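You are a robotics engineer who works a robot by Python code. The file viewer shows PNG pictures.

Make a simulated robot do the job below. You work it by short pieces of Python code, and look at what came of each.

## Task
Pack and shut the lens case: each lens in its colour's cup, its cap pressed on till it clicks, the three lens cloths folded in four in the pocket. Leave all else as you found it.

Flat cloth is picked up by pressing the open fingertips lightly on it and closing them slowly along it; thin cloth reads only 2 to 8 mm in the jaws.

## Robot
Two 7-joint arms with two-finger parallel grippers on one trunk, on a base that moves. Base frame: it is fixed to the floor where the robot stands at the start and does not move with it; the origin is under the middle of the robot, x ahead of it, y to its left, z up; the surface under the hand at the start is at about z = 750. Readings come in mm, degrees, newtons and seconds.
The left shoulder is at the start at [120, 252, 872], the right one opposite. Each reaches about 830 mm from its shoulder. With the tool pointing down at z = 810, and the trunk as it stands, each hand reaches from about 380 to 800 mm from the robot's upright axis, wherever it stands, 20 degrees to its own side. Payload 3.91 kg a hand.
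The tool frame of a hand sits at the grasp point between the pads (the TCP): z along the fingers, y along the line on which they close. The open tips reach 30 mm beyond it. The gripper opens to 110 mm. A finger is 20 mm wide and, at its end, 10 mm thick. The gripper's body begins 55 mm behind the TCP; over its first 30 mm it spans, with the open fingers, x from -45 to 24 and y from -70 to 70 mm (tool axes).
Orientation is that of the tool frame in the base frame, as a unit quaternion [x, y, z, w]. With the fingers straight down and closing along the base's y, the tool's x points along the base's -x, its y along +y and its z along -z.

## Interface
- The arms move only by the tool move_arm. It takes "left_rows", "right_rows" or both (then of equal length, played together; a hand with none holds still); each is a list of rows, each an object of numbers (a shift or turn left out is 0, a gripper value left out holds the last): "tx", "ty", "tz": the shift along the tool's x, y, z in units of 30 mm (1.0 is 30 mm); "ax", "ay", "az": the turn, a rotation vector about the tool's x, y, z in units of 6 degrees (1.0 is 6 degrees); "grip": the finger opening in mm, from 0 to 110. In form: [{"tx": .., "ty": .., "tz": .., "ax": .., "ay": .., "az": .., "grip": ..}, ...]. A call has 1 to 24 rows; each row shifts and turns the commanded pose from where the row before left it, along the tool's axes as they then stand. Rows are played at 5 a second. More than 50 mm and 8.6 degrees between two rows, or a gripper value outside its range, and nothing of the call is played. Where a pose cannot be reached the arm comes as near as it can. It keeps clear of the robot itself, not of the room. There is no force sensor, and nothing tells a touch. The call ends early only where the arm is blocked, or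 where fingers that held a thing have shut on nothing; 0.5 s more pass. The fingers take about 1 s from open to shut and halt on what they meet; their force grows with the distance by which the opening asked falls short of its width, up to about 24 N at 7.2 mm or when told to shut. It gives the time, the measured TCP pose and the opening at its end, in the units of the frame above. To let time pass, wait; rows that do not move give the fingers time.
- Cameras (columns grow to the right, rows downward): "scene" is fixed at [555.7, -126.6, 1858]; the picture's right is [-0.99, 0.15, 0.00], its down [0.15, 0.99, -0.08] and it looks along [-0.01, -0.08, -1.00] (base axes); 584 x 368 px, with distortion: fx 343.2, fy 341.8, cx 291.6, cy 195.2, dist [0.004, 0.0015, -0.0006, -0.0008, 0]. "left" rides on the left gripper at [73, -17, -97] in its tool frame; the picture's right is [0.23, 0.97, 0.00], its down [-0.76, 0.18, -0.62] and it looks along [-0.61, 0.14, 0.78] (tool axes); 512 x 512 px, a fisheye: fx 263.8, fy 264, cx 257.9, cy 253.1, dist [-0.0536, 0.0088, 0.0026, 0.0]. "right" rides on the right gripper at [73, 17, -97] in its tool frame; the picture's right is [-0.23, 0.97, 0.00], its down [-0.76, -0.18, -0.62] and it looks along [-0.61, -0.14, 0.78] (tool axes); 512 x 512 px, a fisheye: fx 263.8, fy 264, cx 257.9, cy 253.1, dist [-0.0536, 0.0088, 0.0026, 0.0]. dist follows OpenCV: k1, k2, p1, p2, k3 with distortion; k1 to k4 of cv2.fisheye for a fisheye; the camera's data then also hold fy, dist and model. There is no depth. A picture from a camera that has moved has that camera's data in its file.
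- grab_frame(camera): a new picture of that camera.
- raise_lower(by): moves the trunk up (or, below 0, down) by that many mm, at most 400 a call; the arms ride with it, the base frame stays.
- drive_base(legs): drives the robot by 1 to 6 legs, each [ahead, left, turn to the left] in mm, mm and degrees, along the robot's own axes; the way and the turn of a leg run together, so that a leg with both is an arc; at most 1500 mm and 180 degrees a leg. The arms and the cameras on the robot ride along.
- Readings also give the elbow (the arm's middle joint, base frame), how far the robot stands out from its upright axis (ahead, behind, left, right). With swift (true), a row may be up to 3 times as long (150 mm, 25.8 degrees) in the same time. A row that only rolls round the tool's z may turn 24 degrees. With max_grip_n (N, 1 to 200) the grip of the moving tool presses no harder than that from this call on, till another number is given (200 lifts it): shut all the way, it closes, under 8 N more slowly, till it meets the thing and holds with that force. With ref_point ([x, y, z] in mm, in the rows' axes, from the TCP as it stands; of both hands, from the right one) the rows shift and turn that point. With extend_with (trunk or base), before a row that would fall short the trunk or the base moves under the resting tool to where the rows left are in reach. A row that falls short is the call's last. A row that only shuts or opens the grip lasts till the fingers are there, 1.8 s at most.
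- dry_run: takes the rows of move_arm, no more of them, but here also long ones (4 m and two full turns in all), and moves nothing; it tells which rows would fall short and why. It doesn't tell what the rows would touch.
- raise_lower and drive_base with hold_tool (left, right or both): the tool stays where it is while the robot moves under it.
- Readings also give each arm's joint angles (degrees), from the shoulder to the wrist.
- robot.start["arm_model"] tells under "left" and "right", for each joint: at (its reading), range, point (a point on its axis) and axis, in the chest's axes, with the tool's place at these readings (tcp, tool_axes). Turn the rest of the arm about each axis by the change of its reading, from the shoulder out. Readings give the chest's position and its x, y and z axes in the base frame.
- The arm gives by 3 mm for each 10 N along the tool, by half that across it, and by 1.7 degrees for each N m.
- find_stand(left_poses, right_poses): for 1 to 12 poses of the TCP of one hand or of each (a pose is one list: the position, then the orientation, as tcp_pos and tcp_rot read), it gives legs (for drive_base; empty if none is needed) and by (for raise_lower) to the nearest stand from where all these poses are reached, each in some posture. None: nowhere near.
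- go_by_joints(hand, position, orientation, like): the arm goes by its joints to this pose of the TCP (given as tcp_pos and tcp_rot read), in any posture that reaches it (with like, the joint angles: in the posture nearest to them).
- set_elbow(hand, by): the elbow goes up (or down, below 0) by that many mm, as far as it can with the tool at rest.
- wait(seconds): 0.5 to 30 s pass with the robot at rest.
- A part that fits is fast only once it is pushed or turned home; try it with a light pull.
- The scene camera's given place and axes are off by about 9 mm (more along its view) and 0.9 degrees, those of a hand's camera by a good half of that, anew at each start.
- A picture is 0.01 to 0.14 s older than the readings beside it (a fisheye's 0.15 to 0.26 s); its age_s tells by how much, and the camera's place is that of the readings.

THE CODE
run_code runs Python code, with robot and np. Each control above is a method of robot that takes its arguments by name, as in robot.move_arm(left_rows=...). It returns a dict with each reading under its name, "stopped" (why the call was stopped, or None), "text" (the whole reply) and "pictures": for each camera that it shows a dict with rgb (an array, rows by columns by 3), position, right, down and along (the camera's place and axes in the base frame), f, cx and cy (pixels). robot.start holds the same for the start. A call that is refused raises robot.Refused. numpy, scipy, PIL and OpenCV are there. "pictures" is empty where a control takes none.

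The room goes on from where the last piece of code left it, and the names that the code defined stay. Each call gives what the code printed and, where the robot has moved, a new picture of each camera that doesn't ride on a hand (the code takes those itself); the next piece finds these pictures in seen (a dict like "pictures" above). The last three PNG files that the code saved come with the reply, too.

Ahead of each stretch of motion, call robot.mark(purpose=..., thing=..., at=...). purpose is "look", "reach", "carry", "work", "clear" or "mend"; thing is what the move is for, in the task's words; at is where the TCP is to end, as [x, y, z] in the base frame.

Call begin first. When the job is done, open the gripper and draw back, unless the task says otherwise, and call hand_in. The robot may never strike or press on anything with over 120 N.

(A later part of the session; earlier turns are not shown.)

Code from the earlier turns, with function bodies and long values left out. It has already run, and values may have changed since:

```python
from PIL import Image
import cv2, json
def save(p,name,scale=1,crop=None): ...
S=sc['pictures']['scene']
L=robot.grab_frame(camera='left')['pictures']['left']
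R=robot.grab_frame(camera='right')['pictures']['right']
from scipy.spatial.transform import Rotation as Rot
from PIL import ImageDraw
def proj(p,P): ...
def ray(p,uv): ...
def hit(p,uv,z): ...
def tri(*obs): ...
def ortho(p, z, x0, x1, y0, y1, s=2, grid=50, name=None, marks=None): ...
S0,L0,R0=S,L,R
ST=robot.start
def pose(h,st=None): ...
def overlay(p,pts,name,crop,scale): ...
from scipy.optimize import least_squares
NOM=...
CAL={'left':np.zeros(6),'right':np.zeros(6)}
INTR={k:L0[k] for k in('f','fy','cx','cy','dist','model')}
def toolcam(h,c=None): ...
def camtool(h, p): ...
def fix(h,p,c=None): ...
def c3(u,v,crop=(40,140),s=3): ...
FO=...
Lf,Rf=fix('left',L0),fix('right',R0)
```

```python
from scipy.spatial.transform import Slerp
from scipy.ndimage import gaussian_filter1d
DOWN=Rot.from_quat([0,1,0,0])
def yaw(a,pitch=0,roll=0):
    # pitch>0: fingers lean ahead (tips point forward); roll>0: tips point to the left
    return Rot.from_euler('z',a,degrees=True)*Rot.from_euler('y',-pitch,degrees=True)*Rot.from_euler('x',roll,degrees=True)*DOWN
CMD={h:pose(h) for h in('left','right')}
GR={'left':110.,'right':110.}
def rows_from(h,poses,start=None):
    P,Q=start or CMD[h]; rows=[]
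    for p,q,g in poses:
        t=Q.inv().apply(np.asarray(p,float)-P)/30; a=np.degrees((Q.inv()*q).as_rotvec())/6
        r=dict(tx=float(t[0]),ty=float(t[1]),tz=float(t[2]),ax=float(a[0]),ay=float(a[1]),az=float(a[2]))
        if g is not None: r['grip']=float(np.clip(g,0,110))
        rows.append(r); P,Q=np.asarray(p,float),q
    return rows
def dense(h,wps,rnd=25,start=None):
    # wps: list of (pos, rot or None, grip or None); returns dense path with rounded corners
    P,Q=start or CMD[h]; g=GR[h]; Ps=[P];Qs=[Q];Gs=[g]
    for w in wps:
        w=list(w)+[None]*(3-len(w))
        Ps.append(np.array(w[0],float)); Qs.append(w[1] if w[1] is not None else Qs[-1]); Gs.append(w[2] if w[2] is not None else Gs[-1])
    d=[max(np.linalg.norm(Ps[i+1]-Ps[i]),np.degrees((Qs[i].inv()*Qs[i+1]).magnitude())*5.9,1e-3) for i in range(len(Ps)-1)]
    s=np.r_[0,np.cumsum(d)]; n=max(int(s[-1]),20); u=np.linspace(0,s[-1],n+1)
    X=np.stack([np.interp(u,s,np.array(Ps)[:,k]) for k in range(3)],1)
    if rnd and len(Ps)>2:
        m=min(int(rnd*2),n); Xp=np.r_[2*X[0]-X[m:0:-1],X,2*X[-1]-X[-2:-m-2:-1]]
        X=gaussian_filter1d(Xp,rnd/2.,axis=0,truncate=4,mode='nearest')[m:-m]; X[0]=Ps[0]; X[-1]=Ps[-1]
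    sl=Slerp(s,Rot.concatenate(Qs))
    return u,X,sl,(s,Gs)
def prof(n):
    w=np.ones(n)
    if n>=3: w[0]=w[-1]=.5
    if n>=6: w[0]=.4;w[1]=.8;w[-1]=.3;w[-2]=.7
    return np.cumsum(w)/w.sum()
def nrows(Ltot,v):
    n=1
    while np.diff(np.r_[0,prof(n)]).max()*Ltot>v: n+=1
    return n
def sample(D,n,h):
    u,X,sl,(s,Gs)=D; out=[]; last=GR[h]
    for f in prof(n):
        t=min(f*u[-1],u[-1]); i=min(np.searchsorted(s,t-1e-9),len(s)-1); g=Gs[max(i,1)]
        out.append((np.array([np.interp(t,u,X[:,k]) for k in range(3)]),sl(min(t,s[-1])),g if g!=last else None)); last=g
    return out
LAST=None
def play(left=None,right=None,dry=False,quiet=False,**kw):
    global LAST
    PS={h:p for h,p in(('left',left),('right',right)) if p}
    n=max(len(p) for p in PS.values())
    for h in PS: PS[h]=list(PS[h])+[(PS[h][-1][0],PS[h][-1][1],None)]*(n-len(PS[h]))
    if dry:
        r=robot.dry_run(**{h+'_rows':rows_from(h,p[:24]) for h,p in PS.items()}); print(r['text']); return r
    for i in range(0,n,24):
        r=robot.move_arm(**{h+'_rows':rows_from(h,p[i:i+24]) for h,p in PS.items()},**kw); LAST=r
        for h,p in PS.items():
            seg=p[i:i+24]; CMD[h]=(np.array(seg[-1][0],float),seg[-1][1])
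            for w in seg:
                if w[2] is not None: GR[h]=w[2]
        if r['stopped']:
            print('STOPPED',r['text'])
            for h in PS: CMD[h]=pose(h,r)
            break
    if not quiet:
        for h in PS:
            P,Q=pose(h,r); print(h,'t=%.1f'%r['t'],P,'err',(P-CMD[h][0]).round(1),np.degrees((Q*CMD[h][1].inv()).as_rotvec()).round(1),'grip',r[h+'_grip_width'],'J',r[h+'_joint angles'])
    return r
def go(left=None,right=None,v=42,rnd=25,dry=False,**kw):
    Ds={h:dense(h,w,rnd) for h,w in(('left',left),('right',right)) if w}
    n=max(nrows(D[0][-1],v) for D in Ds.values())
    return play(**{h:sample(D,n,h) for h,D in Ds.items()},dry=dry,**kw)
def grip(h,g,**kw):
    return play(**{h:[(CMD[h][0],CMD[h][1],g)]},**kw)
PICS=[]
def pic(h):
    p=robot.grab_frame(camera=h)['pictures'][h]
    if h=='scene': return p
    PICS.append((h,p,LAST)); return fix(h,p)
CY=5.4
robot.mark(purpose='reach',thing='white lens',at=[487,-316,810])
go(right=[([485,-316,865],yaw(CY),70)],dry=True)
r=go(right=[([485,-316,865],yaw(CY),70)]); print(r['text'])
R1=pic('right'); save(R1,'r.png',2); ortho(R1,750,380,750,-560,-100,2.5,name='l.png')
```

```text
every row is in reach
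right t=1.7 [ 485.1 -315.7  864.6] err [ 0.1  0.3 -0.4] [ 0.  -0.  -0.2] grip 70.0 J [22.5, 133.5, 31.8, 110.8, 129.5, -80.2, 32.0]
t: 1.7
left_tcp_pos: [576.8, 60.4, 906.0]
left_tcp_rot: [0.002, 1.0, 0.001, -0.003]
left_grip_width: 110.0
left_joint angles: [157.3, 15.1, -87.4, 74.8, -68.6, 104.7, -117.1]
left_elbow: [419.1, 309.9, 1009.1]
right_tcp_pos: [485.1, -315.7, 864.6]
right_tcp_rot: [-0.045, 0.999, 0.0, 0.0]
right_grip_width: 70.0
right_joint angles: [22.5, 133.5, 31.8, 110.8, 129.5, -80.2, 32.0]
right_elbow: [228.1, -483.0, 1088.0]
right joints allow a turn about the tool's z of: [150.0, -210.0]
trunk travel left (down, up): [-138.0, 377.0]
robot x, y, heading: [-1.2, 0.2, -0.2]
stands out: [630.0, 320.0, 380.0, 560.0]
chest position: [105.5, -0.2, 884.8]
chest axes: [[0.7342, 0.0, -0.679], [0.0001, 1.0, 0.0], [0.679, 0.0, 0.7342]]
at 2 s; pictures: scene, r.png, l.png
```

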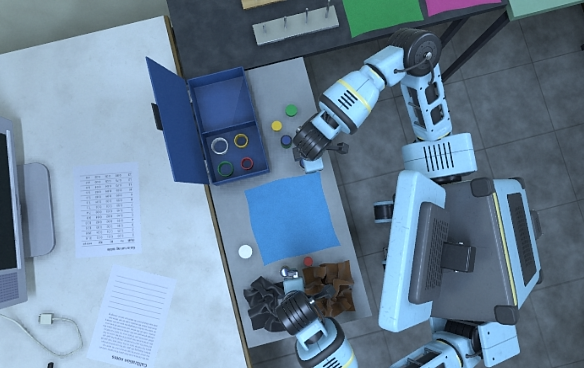

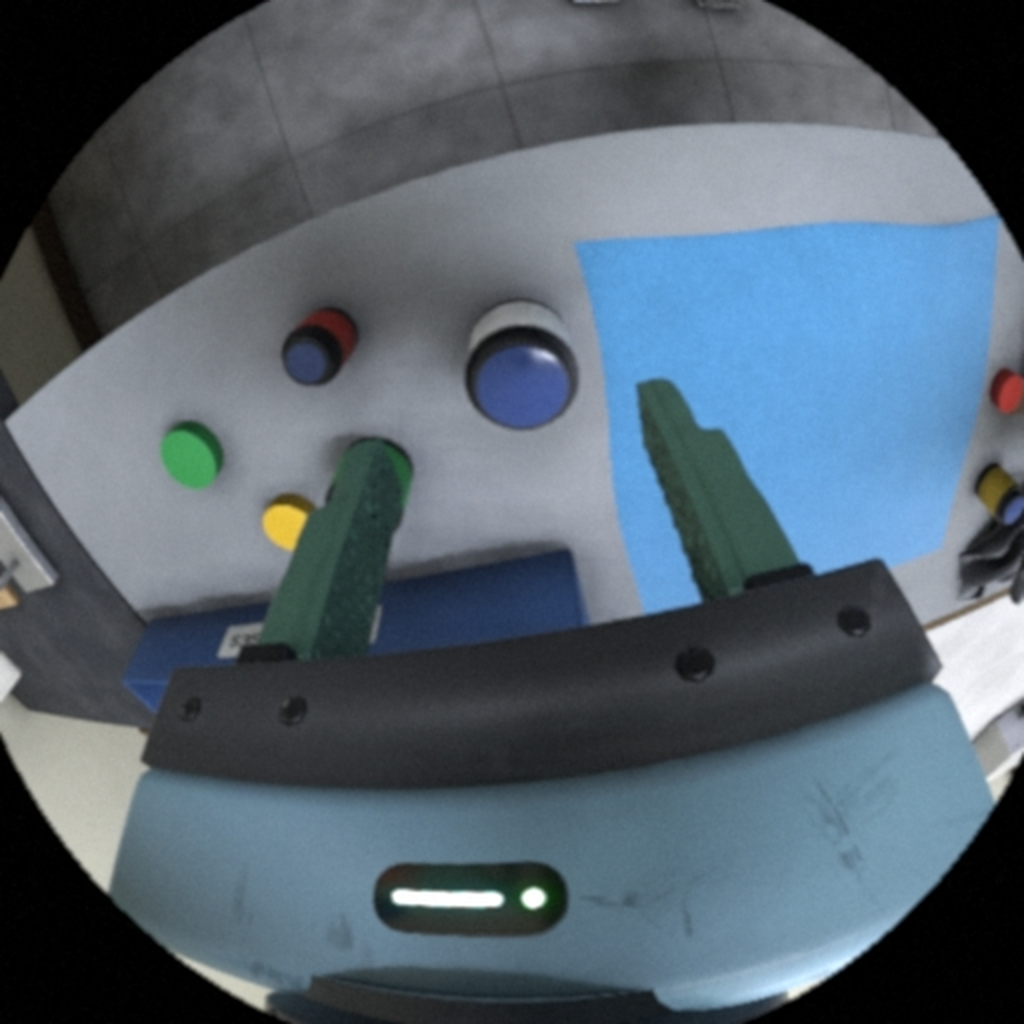

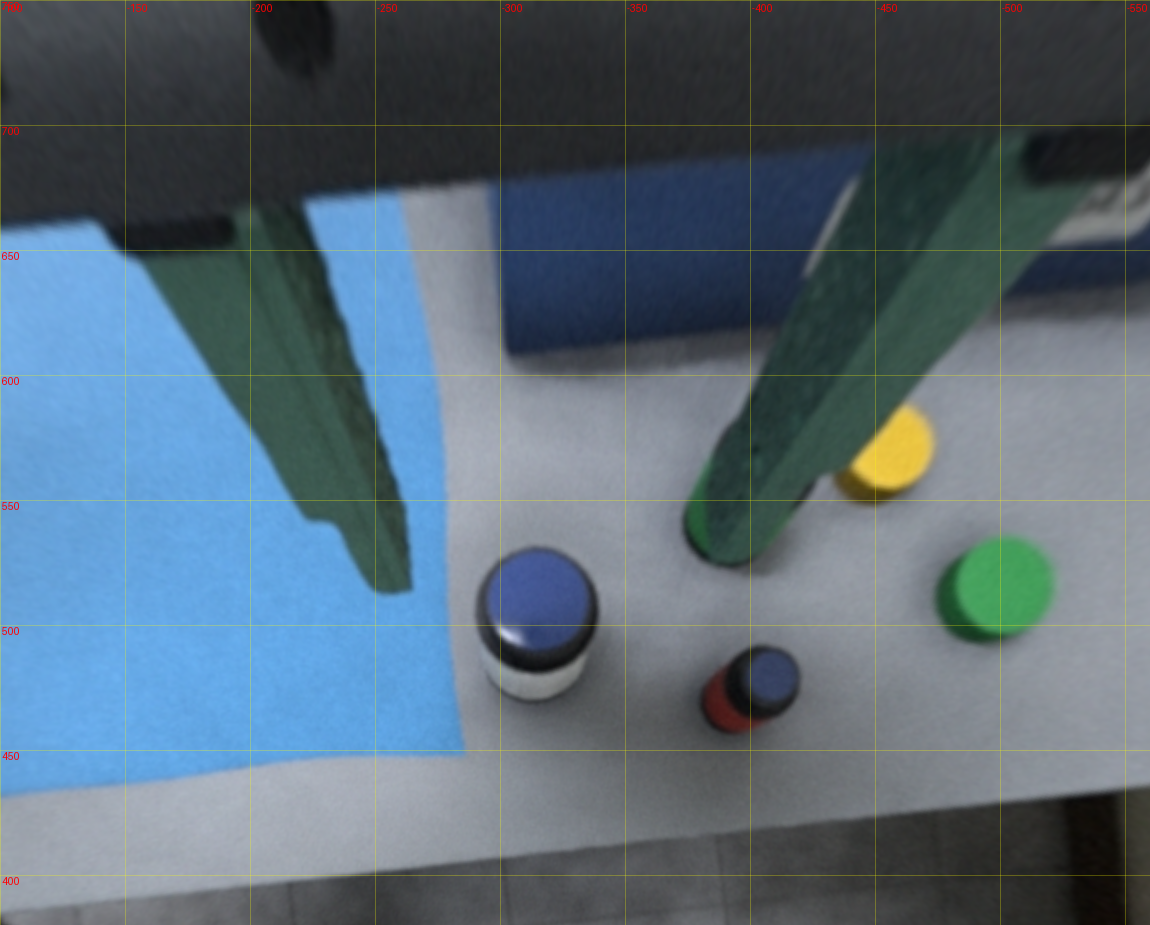

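```python
def montage(items,name,hw=14,s=10,cols=4):
    tiles=[]
    for lab,p,uv in items:
        u,v=int(round(uv[0])),int(round(uv[1]))
        im=Image.fromarray(p['rgb']).crop((u-hw,v-hw,u+hw+1,v+hw+1)).resize(((2*hw+1)*s,)*2,Image.BICUBIC)
        D=ImageDraw.Draw(im,'RGBA'); cx=(uv[0]-u+hw+.5)*s; cy=(uv[1]-v+hw+.5)*s
        for a,b in((-12,-4),(4,12)):
            D.line([cx+a,cy,cx+b,cy],fill=(255,0,0)); D.line([cx,cy+a,cx,cy+b],fill=(255,0,0))
        D.text((2,2),f'{lab} {uv[0]:.1f},{uv[1]:.1f}',fill=(255,255,0)); tiles.append(im)
    w=tiles[0].width; M=Image.new('RGB',(w*cols,w*((len(tiles)+cols-1)//cols)))
    for i,t in enumerate(tiles): M.paste(t,((i%cols)*w,(i//cols)*w))
    M.save(name)
h2=lambda u,v:np.array([u/2-.5,v/2-.5])
items=[('A0',R0,h2(733,253)),('A1',R1,h2(576,241)),('B0',R0,h2(974,219)),('B1',R1,h2(999,216)),
('C0',R0,h2(957,456)),('C1',R1,h2(943,549)),('T0',R0,h2(212,380)),('T1',R1,h2(6,418)),
('K0',R0,h2(331,608)),('K1',R1,h2(124,680)),('fl',R1,h2(384,441)),('fl2',R1,h2(405,500)),('fr',R1,h2(638,384)),('fr2',R1,h2(642,445)),('CL',L0,h2(352,416)),('Kb',R1,h2(570,549))]
montage(items,'r.png')
```

```text
at 2 s; pictures: r.png
```

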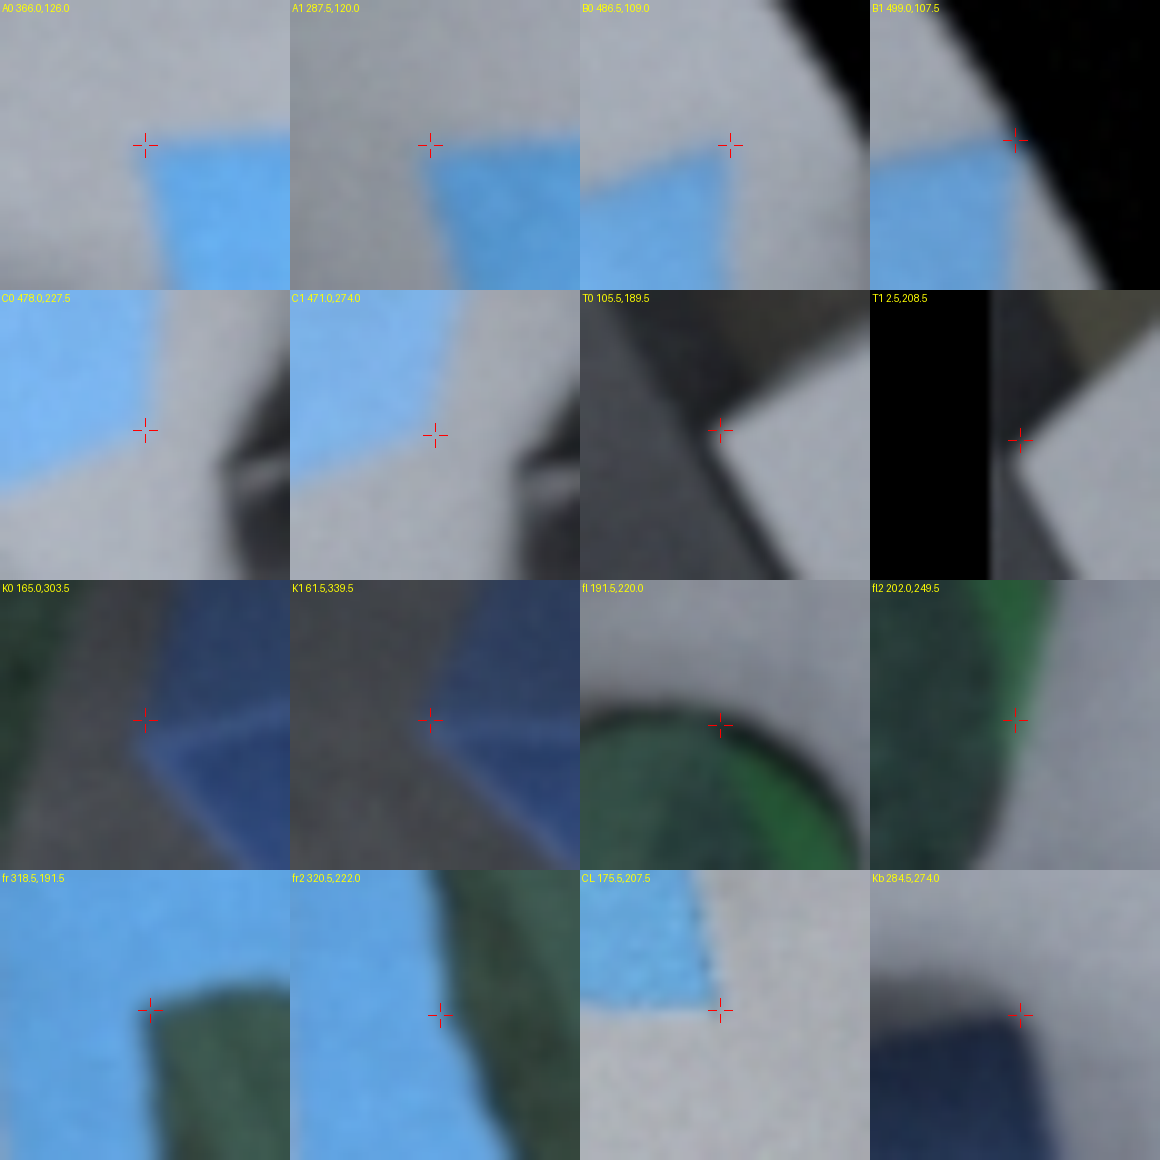

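```python
from scipy.ndimage import map_coordinates
def hits(p,UV,z): return np.array([hit(p,uv,z) for uv in UV])
def fitc(XY,r=None):
    c0=XY.mean(0)
    if r is None:
        A=np.c_[2*XY,np.ones(len(XY))]; s=np.linalg.lstsq(A,(XY**2).sum(1),rcond=None)[0]
        f=least_squares(lambda x:np.linalg.norm(XY-x[:2],axis=1)-x[2],[s[0],s[1],np.sqrt(s[2]+s[0]**2+s[1]**2)],loss='cauchy',f_scale=.3); return f.x,np.abs(f.fun)
    A=np.c_[2*XY,np.ones(len(XY))]; s=np.linalg.lstsq(A,(XY**2).sum(1),rcond=None)[0]
    f=least_squares(lambda x:np.linalg.norm(XY-x[:2],axis=1)-r,s[:2],loss='cauchy',f_scale=.3); return np.r_[f.x,r],np.abs(f.fun)
FEAT={'yellow':lambda c:(c[...,0]+c[...,1])/2-c[...,2],'green':lambda c:c[...,1]-(c[...,0]+c[...,2])/2,'red':lambda c:c[...,0]-(c[...,1]+c[...,2])/2,
      'blue':lambda c:c[...,2]-(c[...,0]+c[...,1])/2,'white':lambda c:(c[...,0]+c[...,1])/2,'dark':lambda c:-c.mean(-1)}
def circ(p,z,c,r,feat,w=4,arcs=((0,360),),sign=1,fixr=None,it=2):
    F=FEAT[feat](p['rgb'].astype(float)); c=np.array(c[:2],float)
    an=np.radians(np.concatenate([np.arange(a,b,5) for a,b in arcs]))
    for k in range(it):
        rs=np.arange(r-w,r+w,.1)
        P=np.stack([c[0]+np.cos(an)[:,None]*rs,c[1]+np.sin(an)[:,None]*rs,np.full((len(an),len(rs)),z)],-1)
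        uv=proj(p,P); v=map_coordinates(F,[uv[...,1],uv[...,0]],order=3,mode='nearest')
        g=-sign*gaussian_filter1d(v,5,axis=1,order=1,mode='nearest'); j=g.argmax(1)
        XY=P[np.arange(len(an)),j,:2]; UV=uv[np.arange(len(an)),j]
        x,e=fitc(XY,fixr); c,r=x[:2],x[2]; w=min(w,2.5)
    return x.round(2),UV[e<.6],(e<.6).mean().round(2)
Rf=fix('right',R0)
CO={}
CO['gcap']=[(0,circ(Rf,762,hit(Rf,h2(446,395),762),19,'green')),(1,circ(R1,762,hit(R1,h2(189,457),762),19,'green'))]
CO['wglass']=[(0,circ(Rf,790,hit(Rf,h2(720,335),790),16,'blue',arcs=((-110,110),))),(1,circ(R1,790,hit(R1,h2(522,386),790),16,'blue'))]
CO['rglass']=[(0,circ(Rf,785,hit(Rf,h2(587,317),785),8,'blue',w=3)),(1,circ(R1,785,hit(R1,h2(308,360),785),8,'blue',w=3))]
for k in CO: print(k,[(o[1][0],o[1][2]) for o in CO[k]])
RP=[R0,PICS[0][1]]
PO={'A':[(0,(364.8,125.3)),(1,(286.0,120.0))],'B':[(0,(487.0,108.2)),(1,(499.6,106.5))],'C':[(0,(478.2,227.0)),(1,(470.3,273.3))],'T':[(0,(104.0,189.8)),(1,(1.5,209.5))],'K':[(0,(163.7,306.0)),(1,(60.5,340.3))]}
for k,z in(('gcap',762),('wglass',790),('rglass',785)):
    PO[k]=[(i,tuple(proj([Rf,R1][i],[o[0][0],o[0][1],z]))) for i,o in CO[k]]
FO['right']+= [([10,35,30],np.array([317.2,191.2])),([-10,35,30],np.array([321.5,222.5]))]
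def bundle(h,RP,PO,flat=('A','B','C','T'),verbose=True):
    keys=list(PO); n=len(RP)
    X0=[tri(*[(fix(h,RP[i]),np.array(uv)) for i,uv in PO[k]])[0] for k in keys]
    def cams(x):
        out=[]
        for i,p in enumerate(RP):
            c=fix(h,p,x[:6]); d=x[7+6*i:13+6*i]; q=Rot.from_rotvec(np.radians(d[3:]))
            out.append(dict(c,position=c['position']+d[:3],right=q.apply(c['right']),down=q.apply(c['down']),along=q.apply(c['along'])))
        return out
    def res(x):
        C=cams(x); X=x[7+6*n:].reshape(-1,3); t=toolcam(h,x[:6])
        r=[(proj(C[i],X[j])-uv)/.5 for j,k in enumerate(keys) for i,uv in PO[k]]
        r+=[(proj(t,P)-uv)/.8 for P,uv in FO[h]]
        r+=[x[:3]/4,x[3:6]/.4,[(x[6]-750)/5],(x[7:7+6*n].reshape(-1,6)/[.7,.7,.7,.15,.15,.15]).ravel(),[(X[j,2]-x[6])/1.5 for j,k in enumerate(keys) if k in flat]]
        return np.concatenate(r)
    f=least_squares(res,np.r_[CAL[h],750,np.zeros(6*n),np.ravel(X0)])
    X=dict(zip(keys,f.x[7+6*n:].reshape(-1,3).round(1)))
    sd=np.sqrt(np.diag(np.linalg.inv(f.jac.T@f.jac)))
    if verbose: print('cal',f.x[:6].round(2),'table',f.x[6].round(1),'sd',sd[:7].round(2),'cost',f.cost,'\n',f.x[7:7+6*n].reshape(-1,6).round(2),'\n',X)
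    return f.x[:6],X
c,X=bundle('right',RP,PO)
```

```text
gcap [(array([ 508.67, -496.21,   18.72]), np.float64(0.81)), (array([ 509.66, -490.7 ,   18.27]), np.float64(0.79))]
wglass [(array([ 490.53, -316.48,   15.06]), np.float64(0.95)), (array([ 490.59, -313.13,   16.01]), np.float64(0.99))]
rglass [(array([ 466.82, -396.88,    8.36]), np.float64(0.85)), (array([ 467.83, -391.13,    7.99]), np.float64(0.97))]
cal [-0.62  0.    4.14 -0.45 -0.01  0.11] table 744.9 sd [0.76 0.71 0.7  0.23 0.32 0.22 2.4 ] cost 9.01141630907962 
 [[ 0.02  0.39  0.19  0.13 -0.1   0.  ]
 [-0.02 -0.39 -0.09 -0.11  0.1   0.01]] 
 {'A': array([ 447.3, -286.8,  744.5]), 'B': array([414.1, -37.7, 744.8]), 'C': array([664.3,  -8.7, 745.2]), 'T': array([ 447.9, -676.9,  744.7]), 'K': array([ 646.5, -637.3,  812.8]), 'gcap': array([ 511.7, -495.6,  756.8]), 'wglass': array([ 491.2, -313.8,  788.1]), 'rglass': array([ 469.4, -394.7,  778.9])}
at 2 s; pictures: none, as the robot has not moved
```

```python
CAL['right']=c; Rf=fix('right',R0); R1=fix('right',PICS[0][1])
montage([('y',L0,h2(402,330)),('w',R1,h2(522,365)),('r',R1,h2(320,347)),('yR',R1,h2(990,493)),('wR0',R0,h2(712,325)),('gR0',R0,h2(605,410))],'r.png',hw=36,s=6,cols=3)
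montage([('cups',R0,h2(640,570))],'l.png',hw=55,s=9,cols=1)
for nm,uv,r,ft in(('red',(686,541),18,'red'),('yellow',(599,565),21,'yellow'),('green',(693,587),23,'green')):
    print(nm,circ(Rf,771,hit(Rf,h2(*uv),771),r,ft,arcs=((-100,100),))[::2])
for nm,uv,r,ft in(('red',(467,494),19,'red'),('yellow',(445,403),22,'yellow'),('green',(382,515),24,'green'),('white',(358,424),27,'white')):
    uv=(uv[0]/4+130-.5,uv[1]/4+40-.5); print(nm,circ(S0,771,hit(S0,uv,771),r,ft,w=5)[::2])
print(circ(R1,775,[491,-314],20,'dark',arcs=((-100,-60),(60,100)))[::2])
```

```text
red (array([ 672.95, -340.51,   19.7 ]), np.float64(0.92))
yellow (array([ 682.74, -416.23,   21.62]), np.float64(0.92))
green (array([ 732.81, -333.2 ,   25.44]), np.float64(0.6))
red (array([ 669.84, -337.32,   20.72]), np.float64(0.94))
yellow (array([ 677.79, -413.53,   23.45]), np.float64(0.81))
green (array([ 739.26, -330.01,   26.  ]), np.float64(0.9))
white (array([ 748.2 , -407.83,   27.03]), np.float64(0.85))
(array([ 494.44, -313.47,   21.65]), np.float64(1.0))
at 2 s; pictures: r.png, l.png
```

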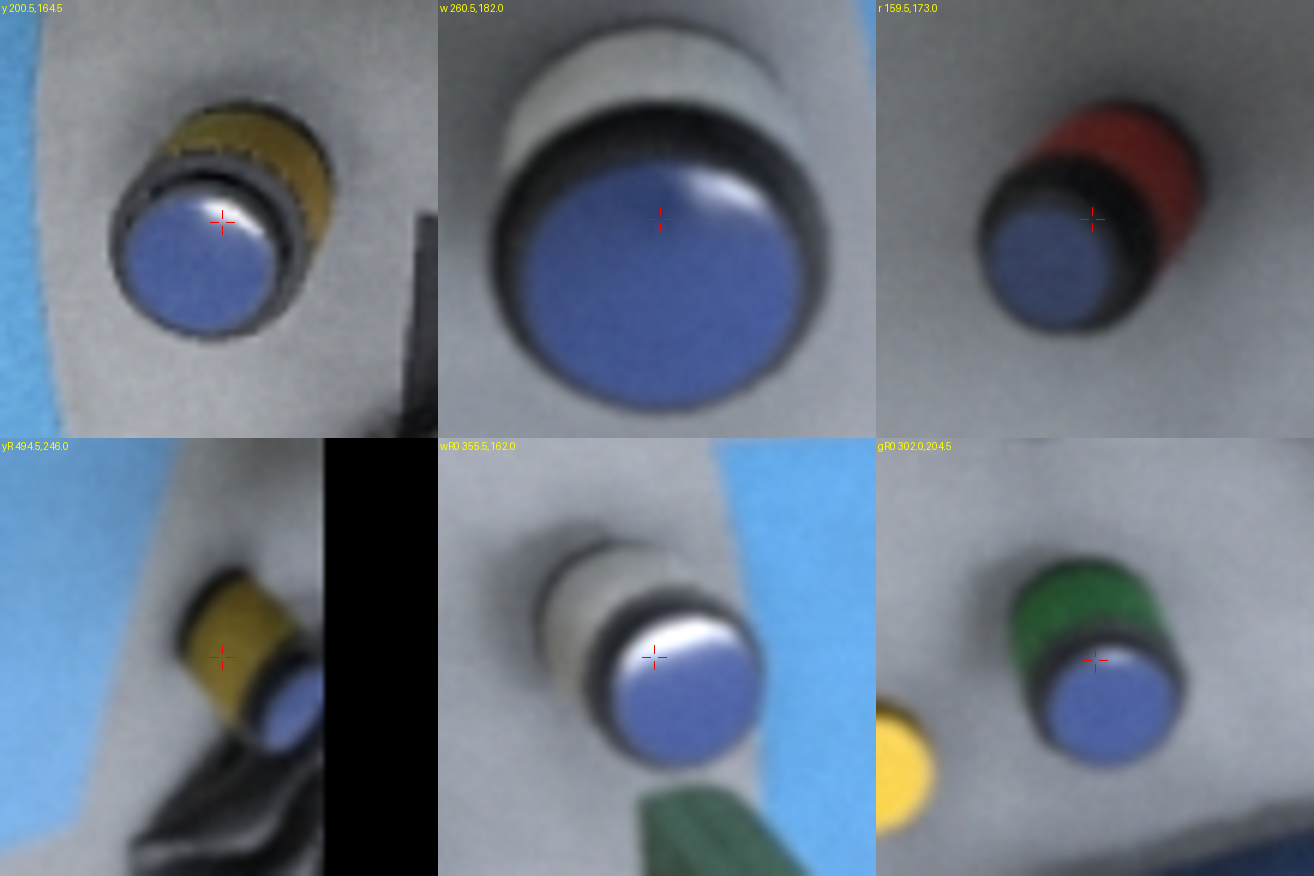

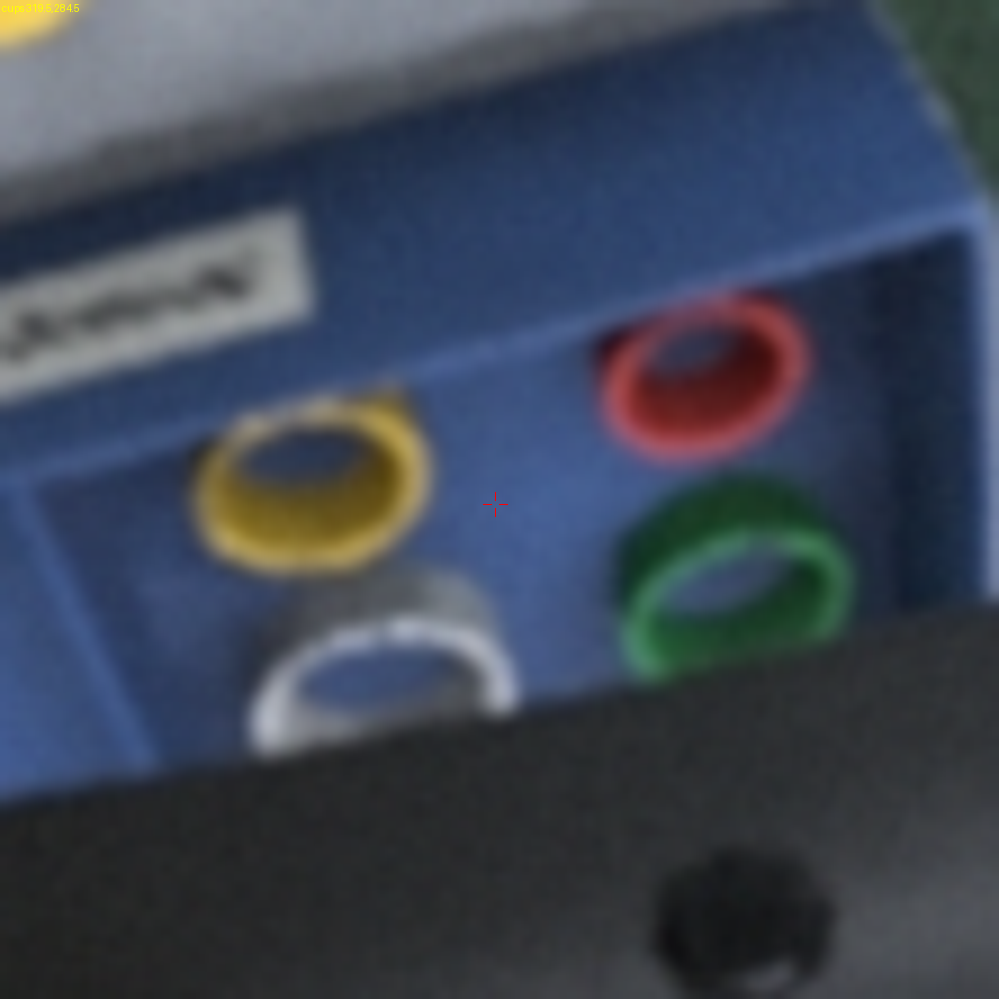

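```python
robot.mark(purpose='reach',thing='white lens',at=[491.2,-313.8,799])
go(right=[([491.2,-313.8,840],None,60),([491.2,-313.8,799],)],v=25,rnd=10)
Ra=pic('right')
grip('right',0)
Rb=pic('right')
print(circ(Ra,788,[491,-314],16,'blue')[::2],circ(Rb,788,[491,-314],16,'blue')[::2])
save(Ra,'l.png',3,(100,100,412,350));save(Rb,'r.png',3,(100,100,412,350))
```

```text
right t=2.9 [ 491.4 -313.9  798.5] err [ 0.2 -0.1 -0.5] [ 0.1  0.  -0.1] grip 60.1 J [16.4, 132.9, 29.0, 115.2, 123.6, -71.2, 34.9]
right t=3.7 [ 491.4 -314.   798.6] err [ 0.2 -0.2 -0.4] [ 0.1  0.  -0.1] grip 40.9 J [16.5, 132.9, 29.0, 115.2, 123.6, -71.2, 34.9]
(array([ 489.93, -313.05,   16.04]), np.float64(1.0)) (array([ 491.31, -314.47,   16.3 ]), np.float64(1.0))
at 4 s; pictures: scene, l.png, r.png
```

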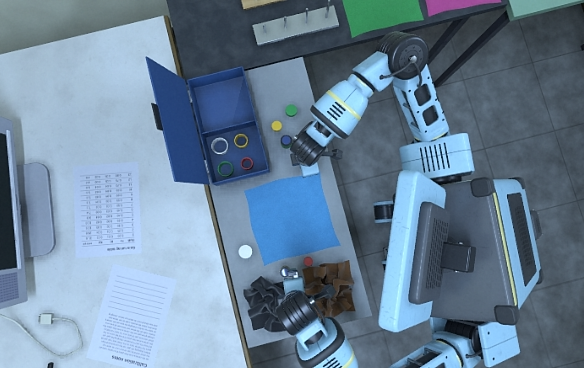

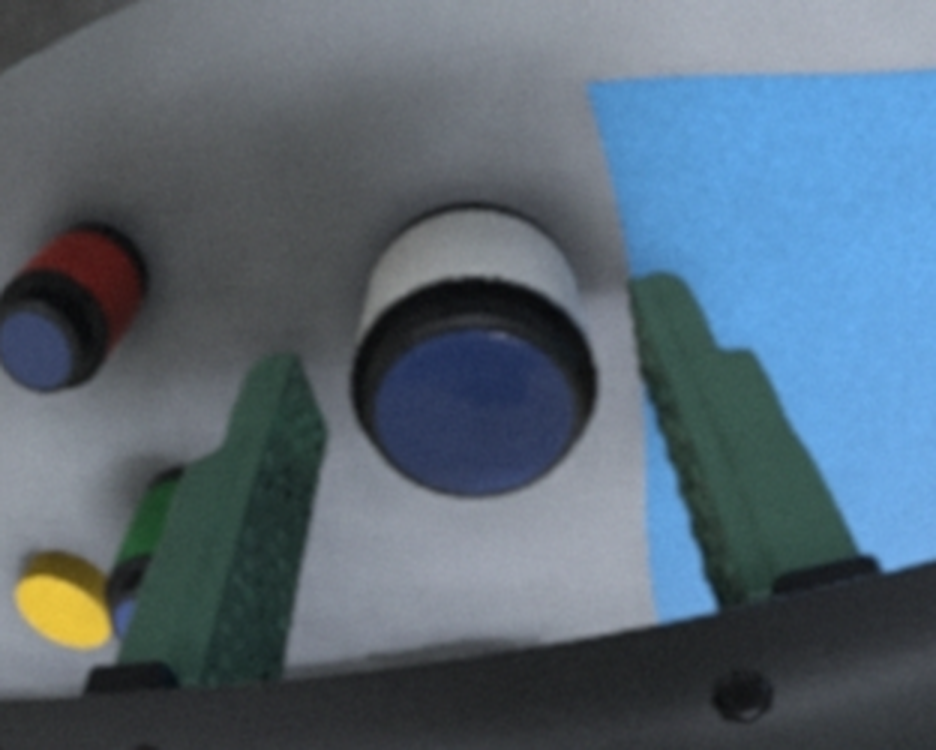

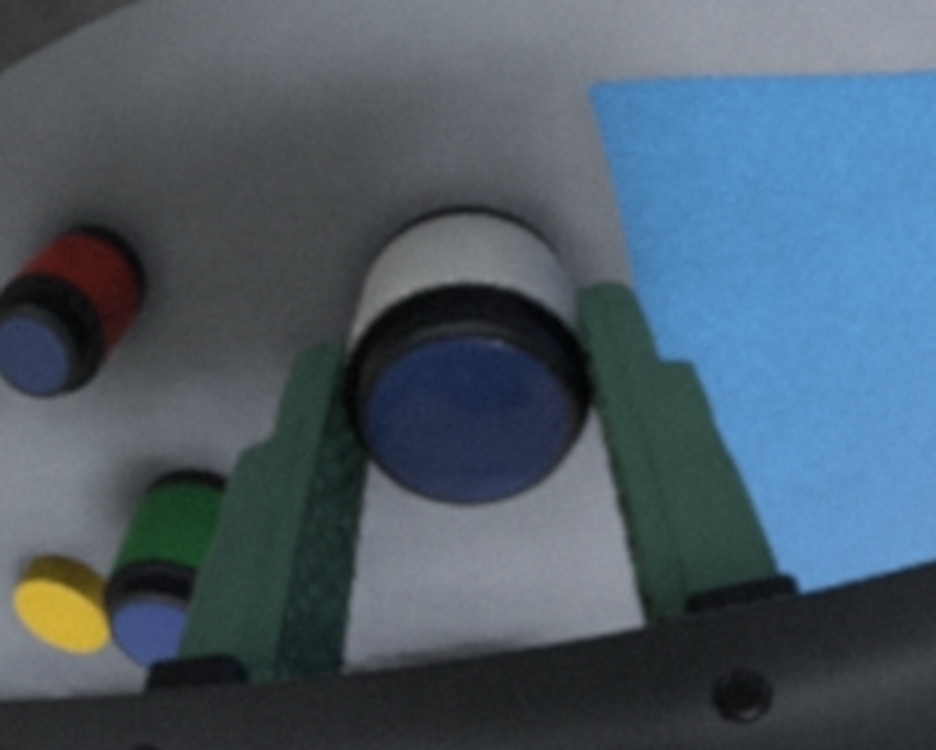

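```python
import time
def pic(h):
    if h!='scene': time.sleep(0.3)
    p=robot.grab_frame(camera=h)['pictures'][h]
    if h=='scene': return p
    PICS.append((h,p,LAST)); return fix(h,p)
Rb=pic('right'); print(circ(Rb,788,[491,-314],16,'blue')[::2],Rb['P'])
robot.mark(purpose='carry',thing='white lens',at=[752,-411,803])
W=[([495,-314,885],),([690,-385,895],),([750,-411,868],)]
go(right=W,dry=True)
go(right=W)
R2=pic('right'); save(R2,'r.png',2); ortho(R2,768,600,830,-560,-260,4,grid=20,name='l.png')
```

```text
(array([ 491.31, -314.45,   16.29]), np.float64(1.0)) [ 490.18156661 -313.81263556  799.52087371]
right hand would fall short: row 9, 10, 11 (row 9: joint 2 at its end (1 is at the shoulder); short by 36.0 mm and 0.0 degrees; no clear posture reaches the last pose from here; it does with the base 100.0 mm ahead and 0.0 to the left; it does with the tool turned by [3.0, -30.0, 0.0] degrees about the base axes; with extend_with the robot looks for a place from which the rows are in reach)
right t=6.9 [ 684.7 -384.8  891.7] err [-65.3  26.2  23.7] [ 0.1 -0.3 -0.1] grip 40.9 J [-27.8, 146.4, 92.3, 44.1, 92.1, -110.5, 5.9]
at 7 s; pictures: scene, r.png, l.png
```

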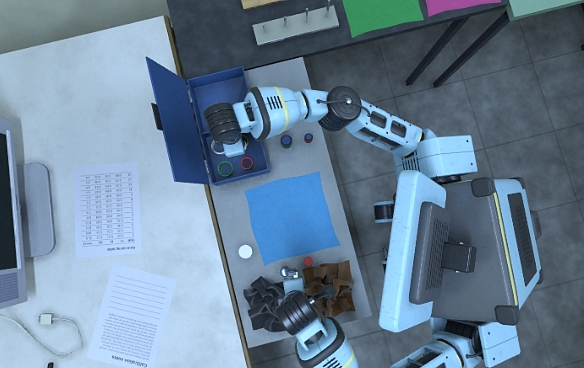

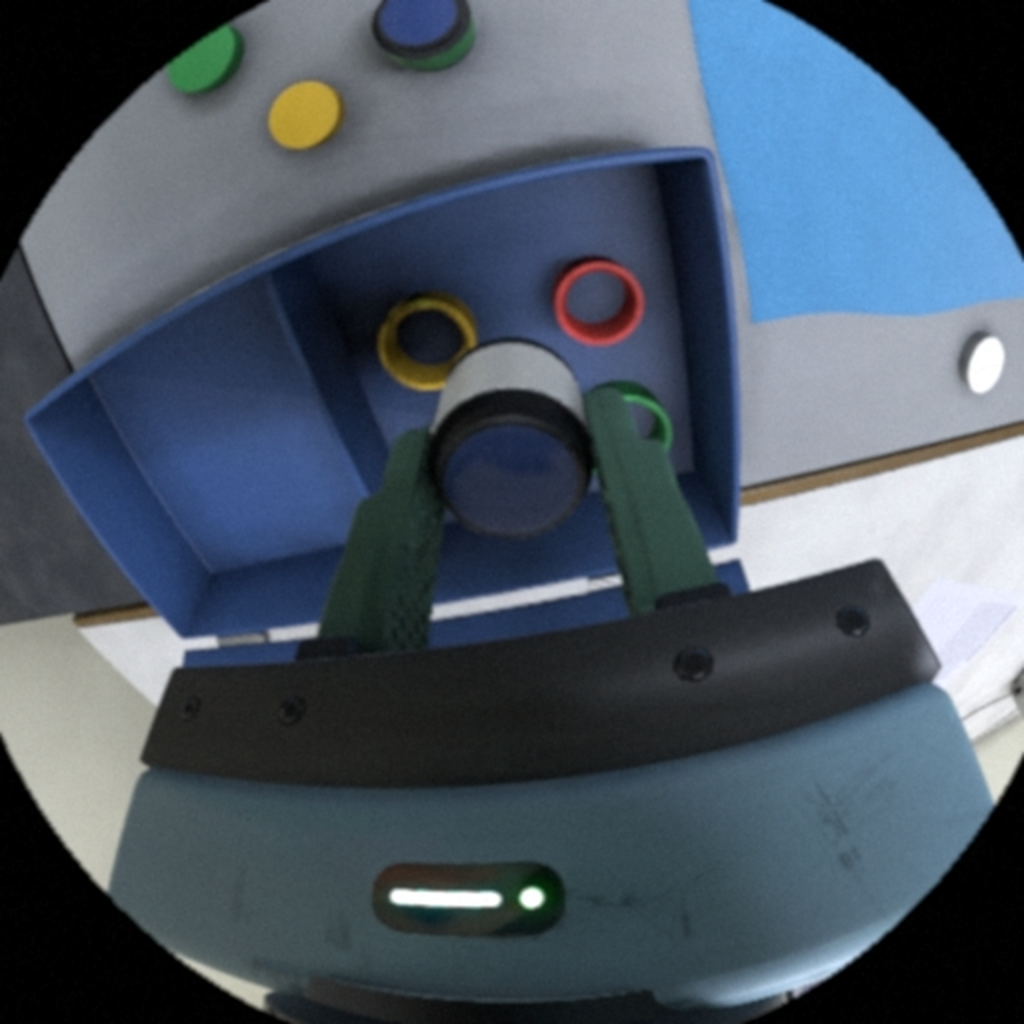

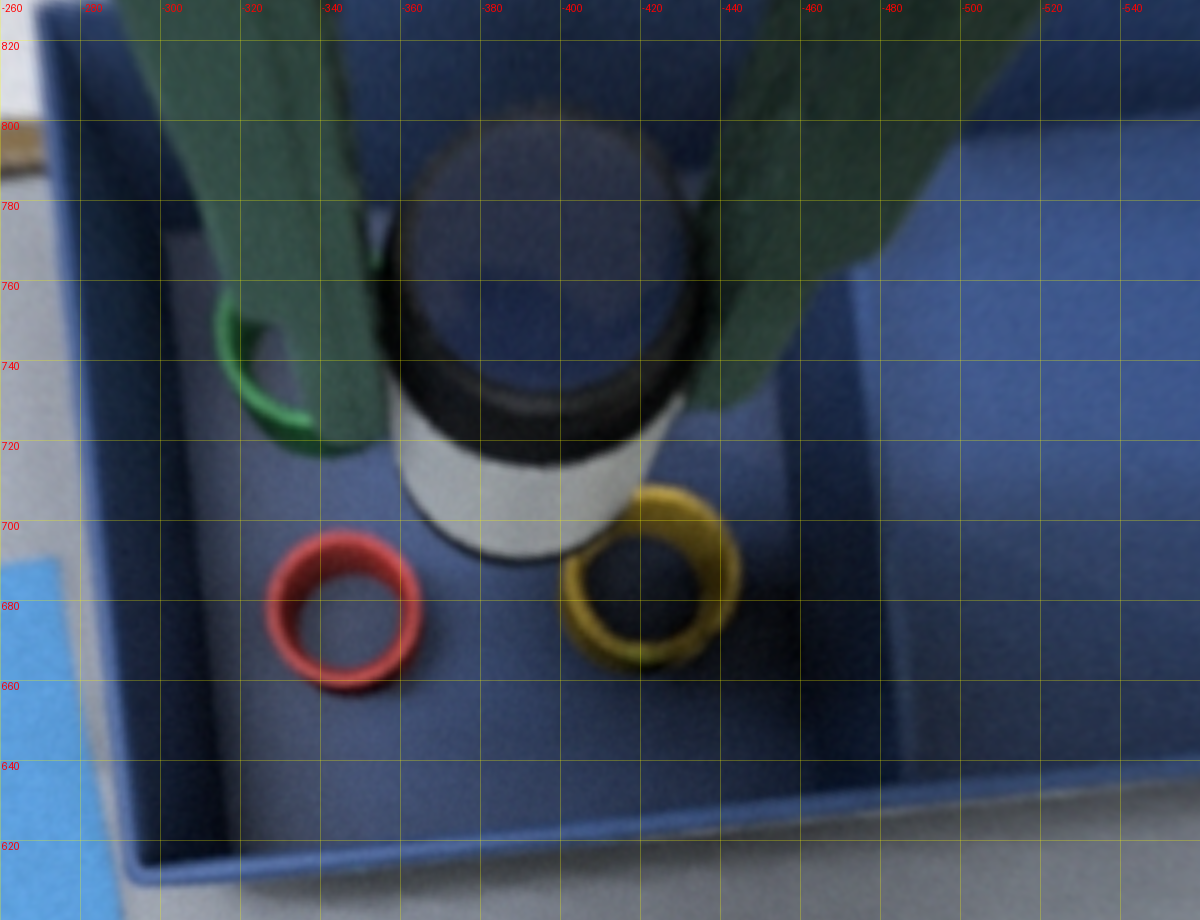

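```python
print(LAST['text'])
CMD['right']=(np.array(LAST['right_tcp_pos']),yaw(CY))
def PZ(x,y,z,q): return [float(x),float(y),float(z)]+[float(a) for a in q.as_quat()]
q=yaw(CY)
for name,kw in (('cups',dict(right_poses=[PZ(753,-411,870,q),PZ(753,-411,803,q),PZ(745,-335,870,q)])),
  ('all',dict(right_poses=[PZ(753,-411,880,q),PZ(753,-411,803,q),PZ(600,12,800,q),PZ(710,-65,780,q),PZ(469,-395,800,q),PZ(525,-5,780,q),PZ(730,-550,880,q),PZ(730,-550,790,q),PZ(450,-285,776,q)])),
  ('both',dict(right_poses=[PZ(753,-411,880,q),PZ(753,-411,803,q),PZ(600,12,800,q),PZ(710,-65,780,q),PZ(469,-395,800,q),PZ(525,-5,780,q),PZ(730,-550,880,q),PZ(730,-550,790,q),PZ(450,-285,776,q)],left_poses=[PZ(420,-35,776,q),PZ(665,-10,776,q),PZ(720,180,776,q),PZ(410,170,776,q)]))):
    print(name,robot.find_stand(**kw)['text'])
```

```text
t: 6.9
left_tcp_pos: [577.0, 60.2, 905.7]
left_tcp_rot: [0.002, 1.0, 0.001, -0.003]
left_grip_width: 110.0
left_joint angles: [157.1, 15.1, -87.5, 74.9, -68.7, 104.5, -117.1]
left_elbow: [419.0, 310.0, 1009.9]
right_tcp_pos: [684.7, -384.8, 891.7]
right_tcp_rot: [-0.046, 0.999, 0.001, 0.003]
right_grip_width: 40.9
right_joint angles: [-27.8, 146.4, 92.3, 44.1, 92.1, -110.5, 5.9]
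right_elbow: [396.0, -411.0, 972.0]
right hand out of reach, approached as far as the arm can: row 9 (row 9: joint 2 at its end (1 is at the shoulder); short by 36.0 mm and 0.0 degrees)
right joints allow a turn about the tool's z of: [160.0, -170.0]
trunk travel left (down, up): [-138.0, 377.0]
robot x, y, heading: [-1.2, 0.2, -0.2]
stands out: [730.0, 320.0, 380.0, 470.0]
chest position: [105.3, -0.1, 886.3]
chest axes: [[0.7349, 0.0, -0.6782], [0.0, 1.0, 0.0001], [0.6782, -0.0001, 0.7349]]
cups legs: [[150.0, -75.0, 0.0]]
by: 0.0
all legs: [[225.0, -150.0, 0.0]]
by: 300.0
both legs: [[225.0, -150.0, 0.0]]
by: 300.0
at 7 s; pictures: scene
```

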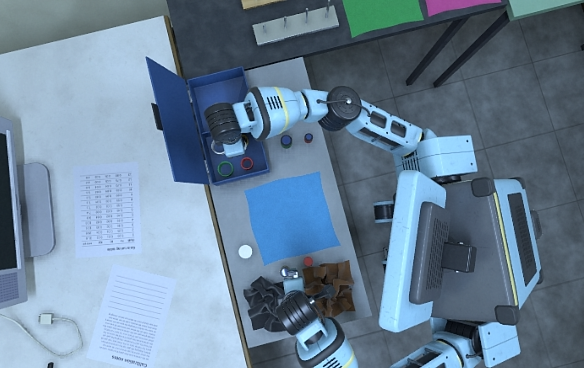

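```python
S1=pic('scene'); save(S1,'s.png',4,(320,0,584,368))
save(R0,'r.png',4,(180,0,480,160))
ortho(Rf,0,-200,800,-900,400,0.9,grid=100,name='l.png')
print(tri((S0,(377,212)),(Rf,h2(708,32))))
print(hit(Rf,h2(762,157),0),hit(Rf,h2(440,238),0))
print(hit(Lf,h2(860,348),0),hit(Lf,h2(812,372),0))
```

```text
(array([ 193.7, -118.8,  371.6]), [array([-2.4,  0.2]), array([-0.2, -3.3])])
[414.39146537 105.26905218   0.        ] [ 496.54388528 -595.39652978    0.        ]
[ 6.37508537e+02  9.07165050e+02 -1.13686838e-13] [744.23251247 802.25659399   0.        ]
at 7 s; pictures: s.png, r.png, l.png
```

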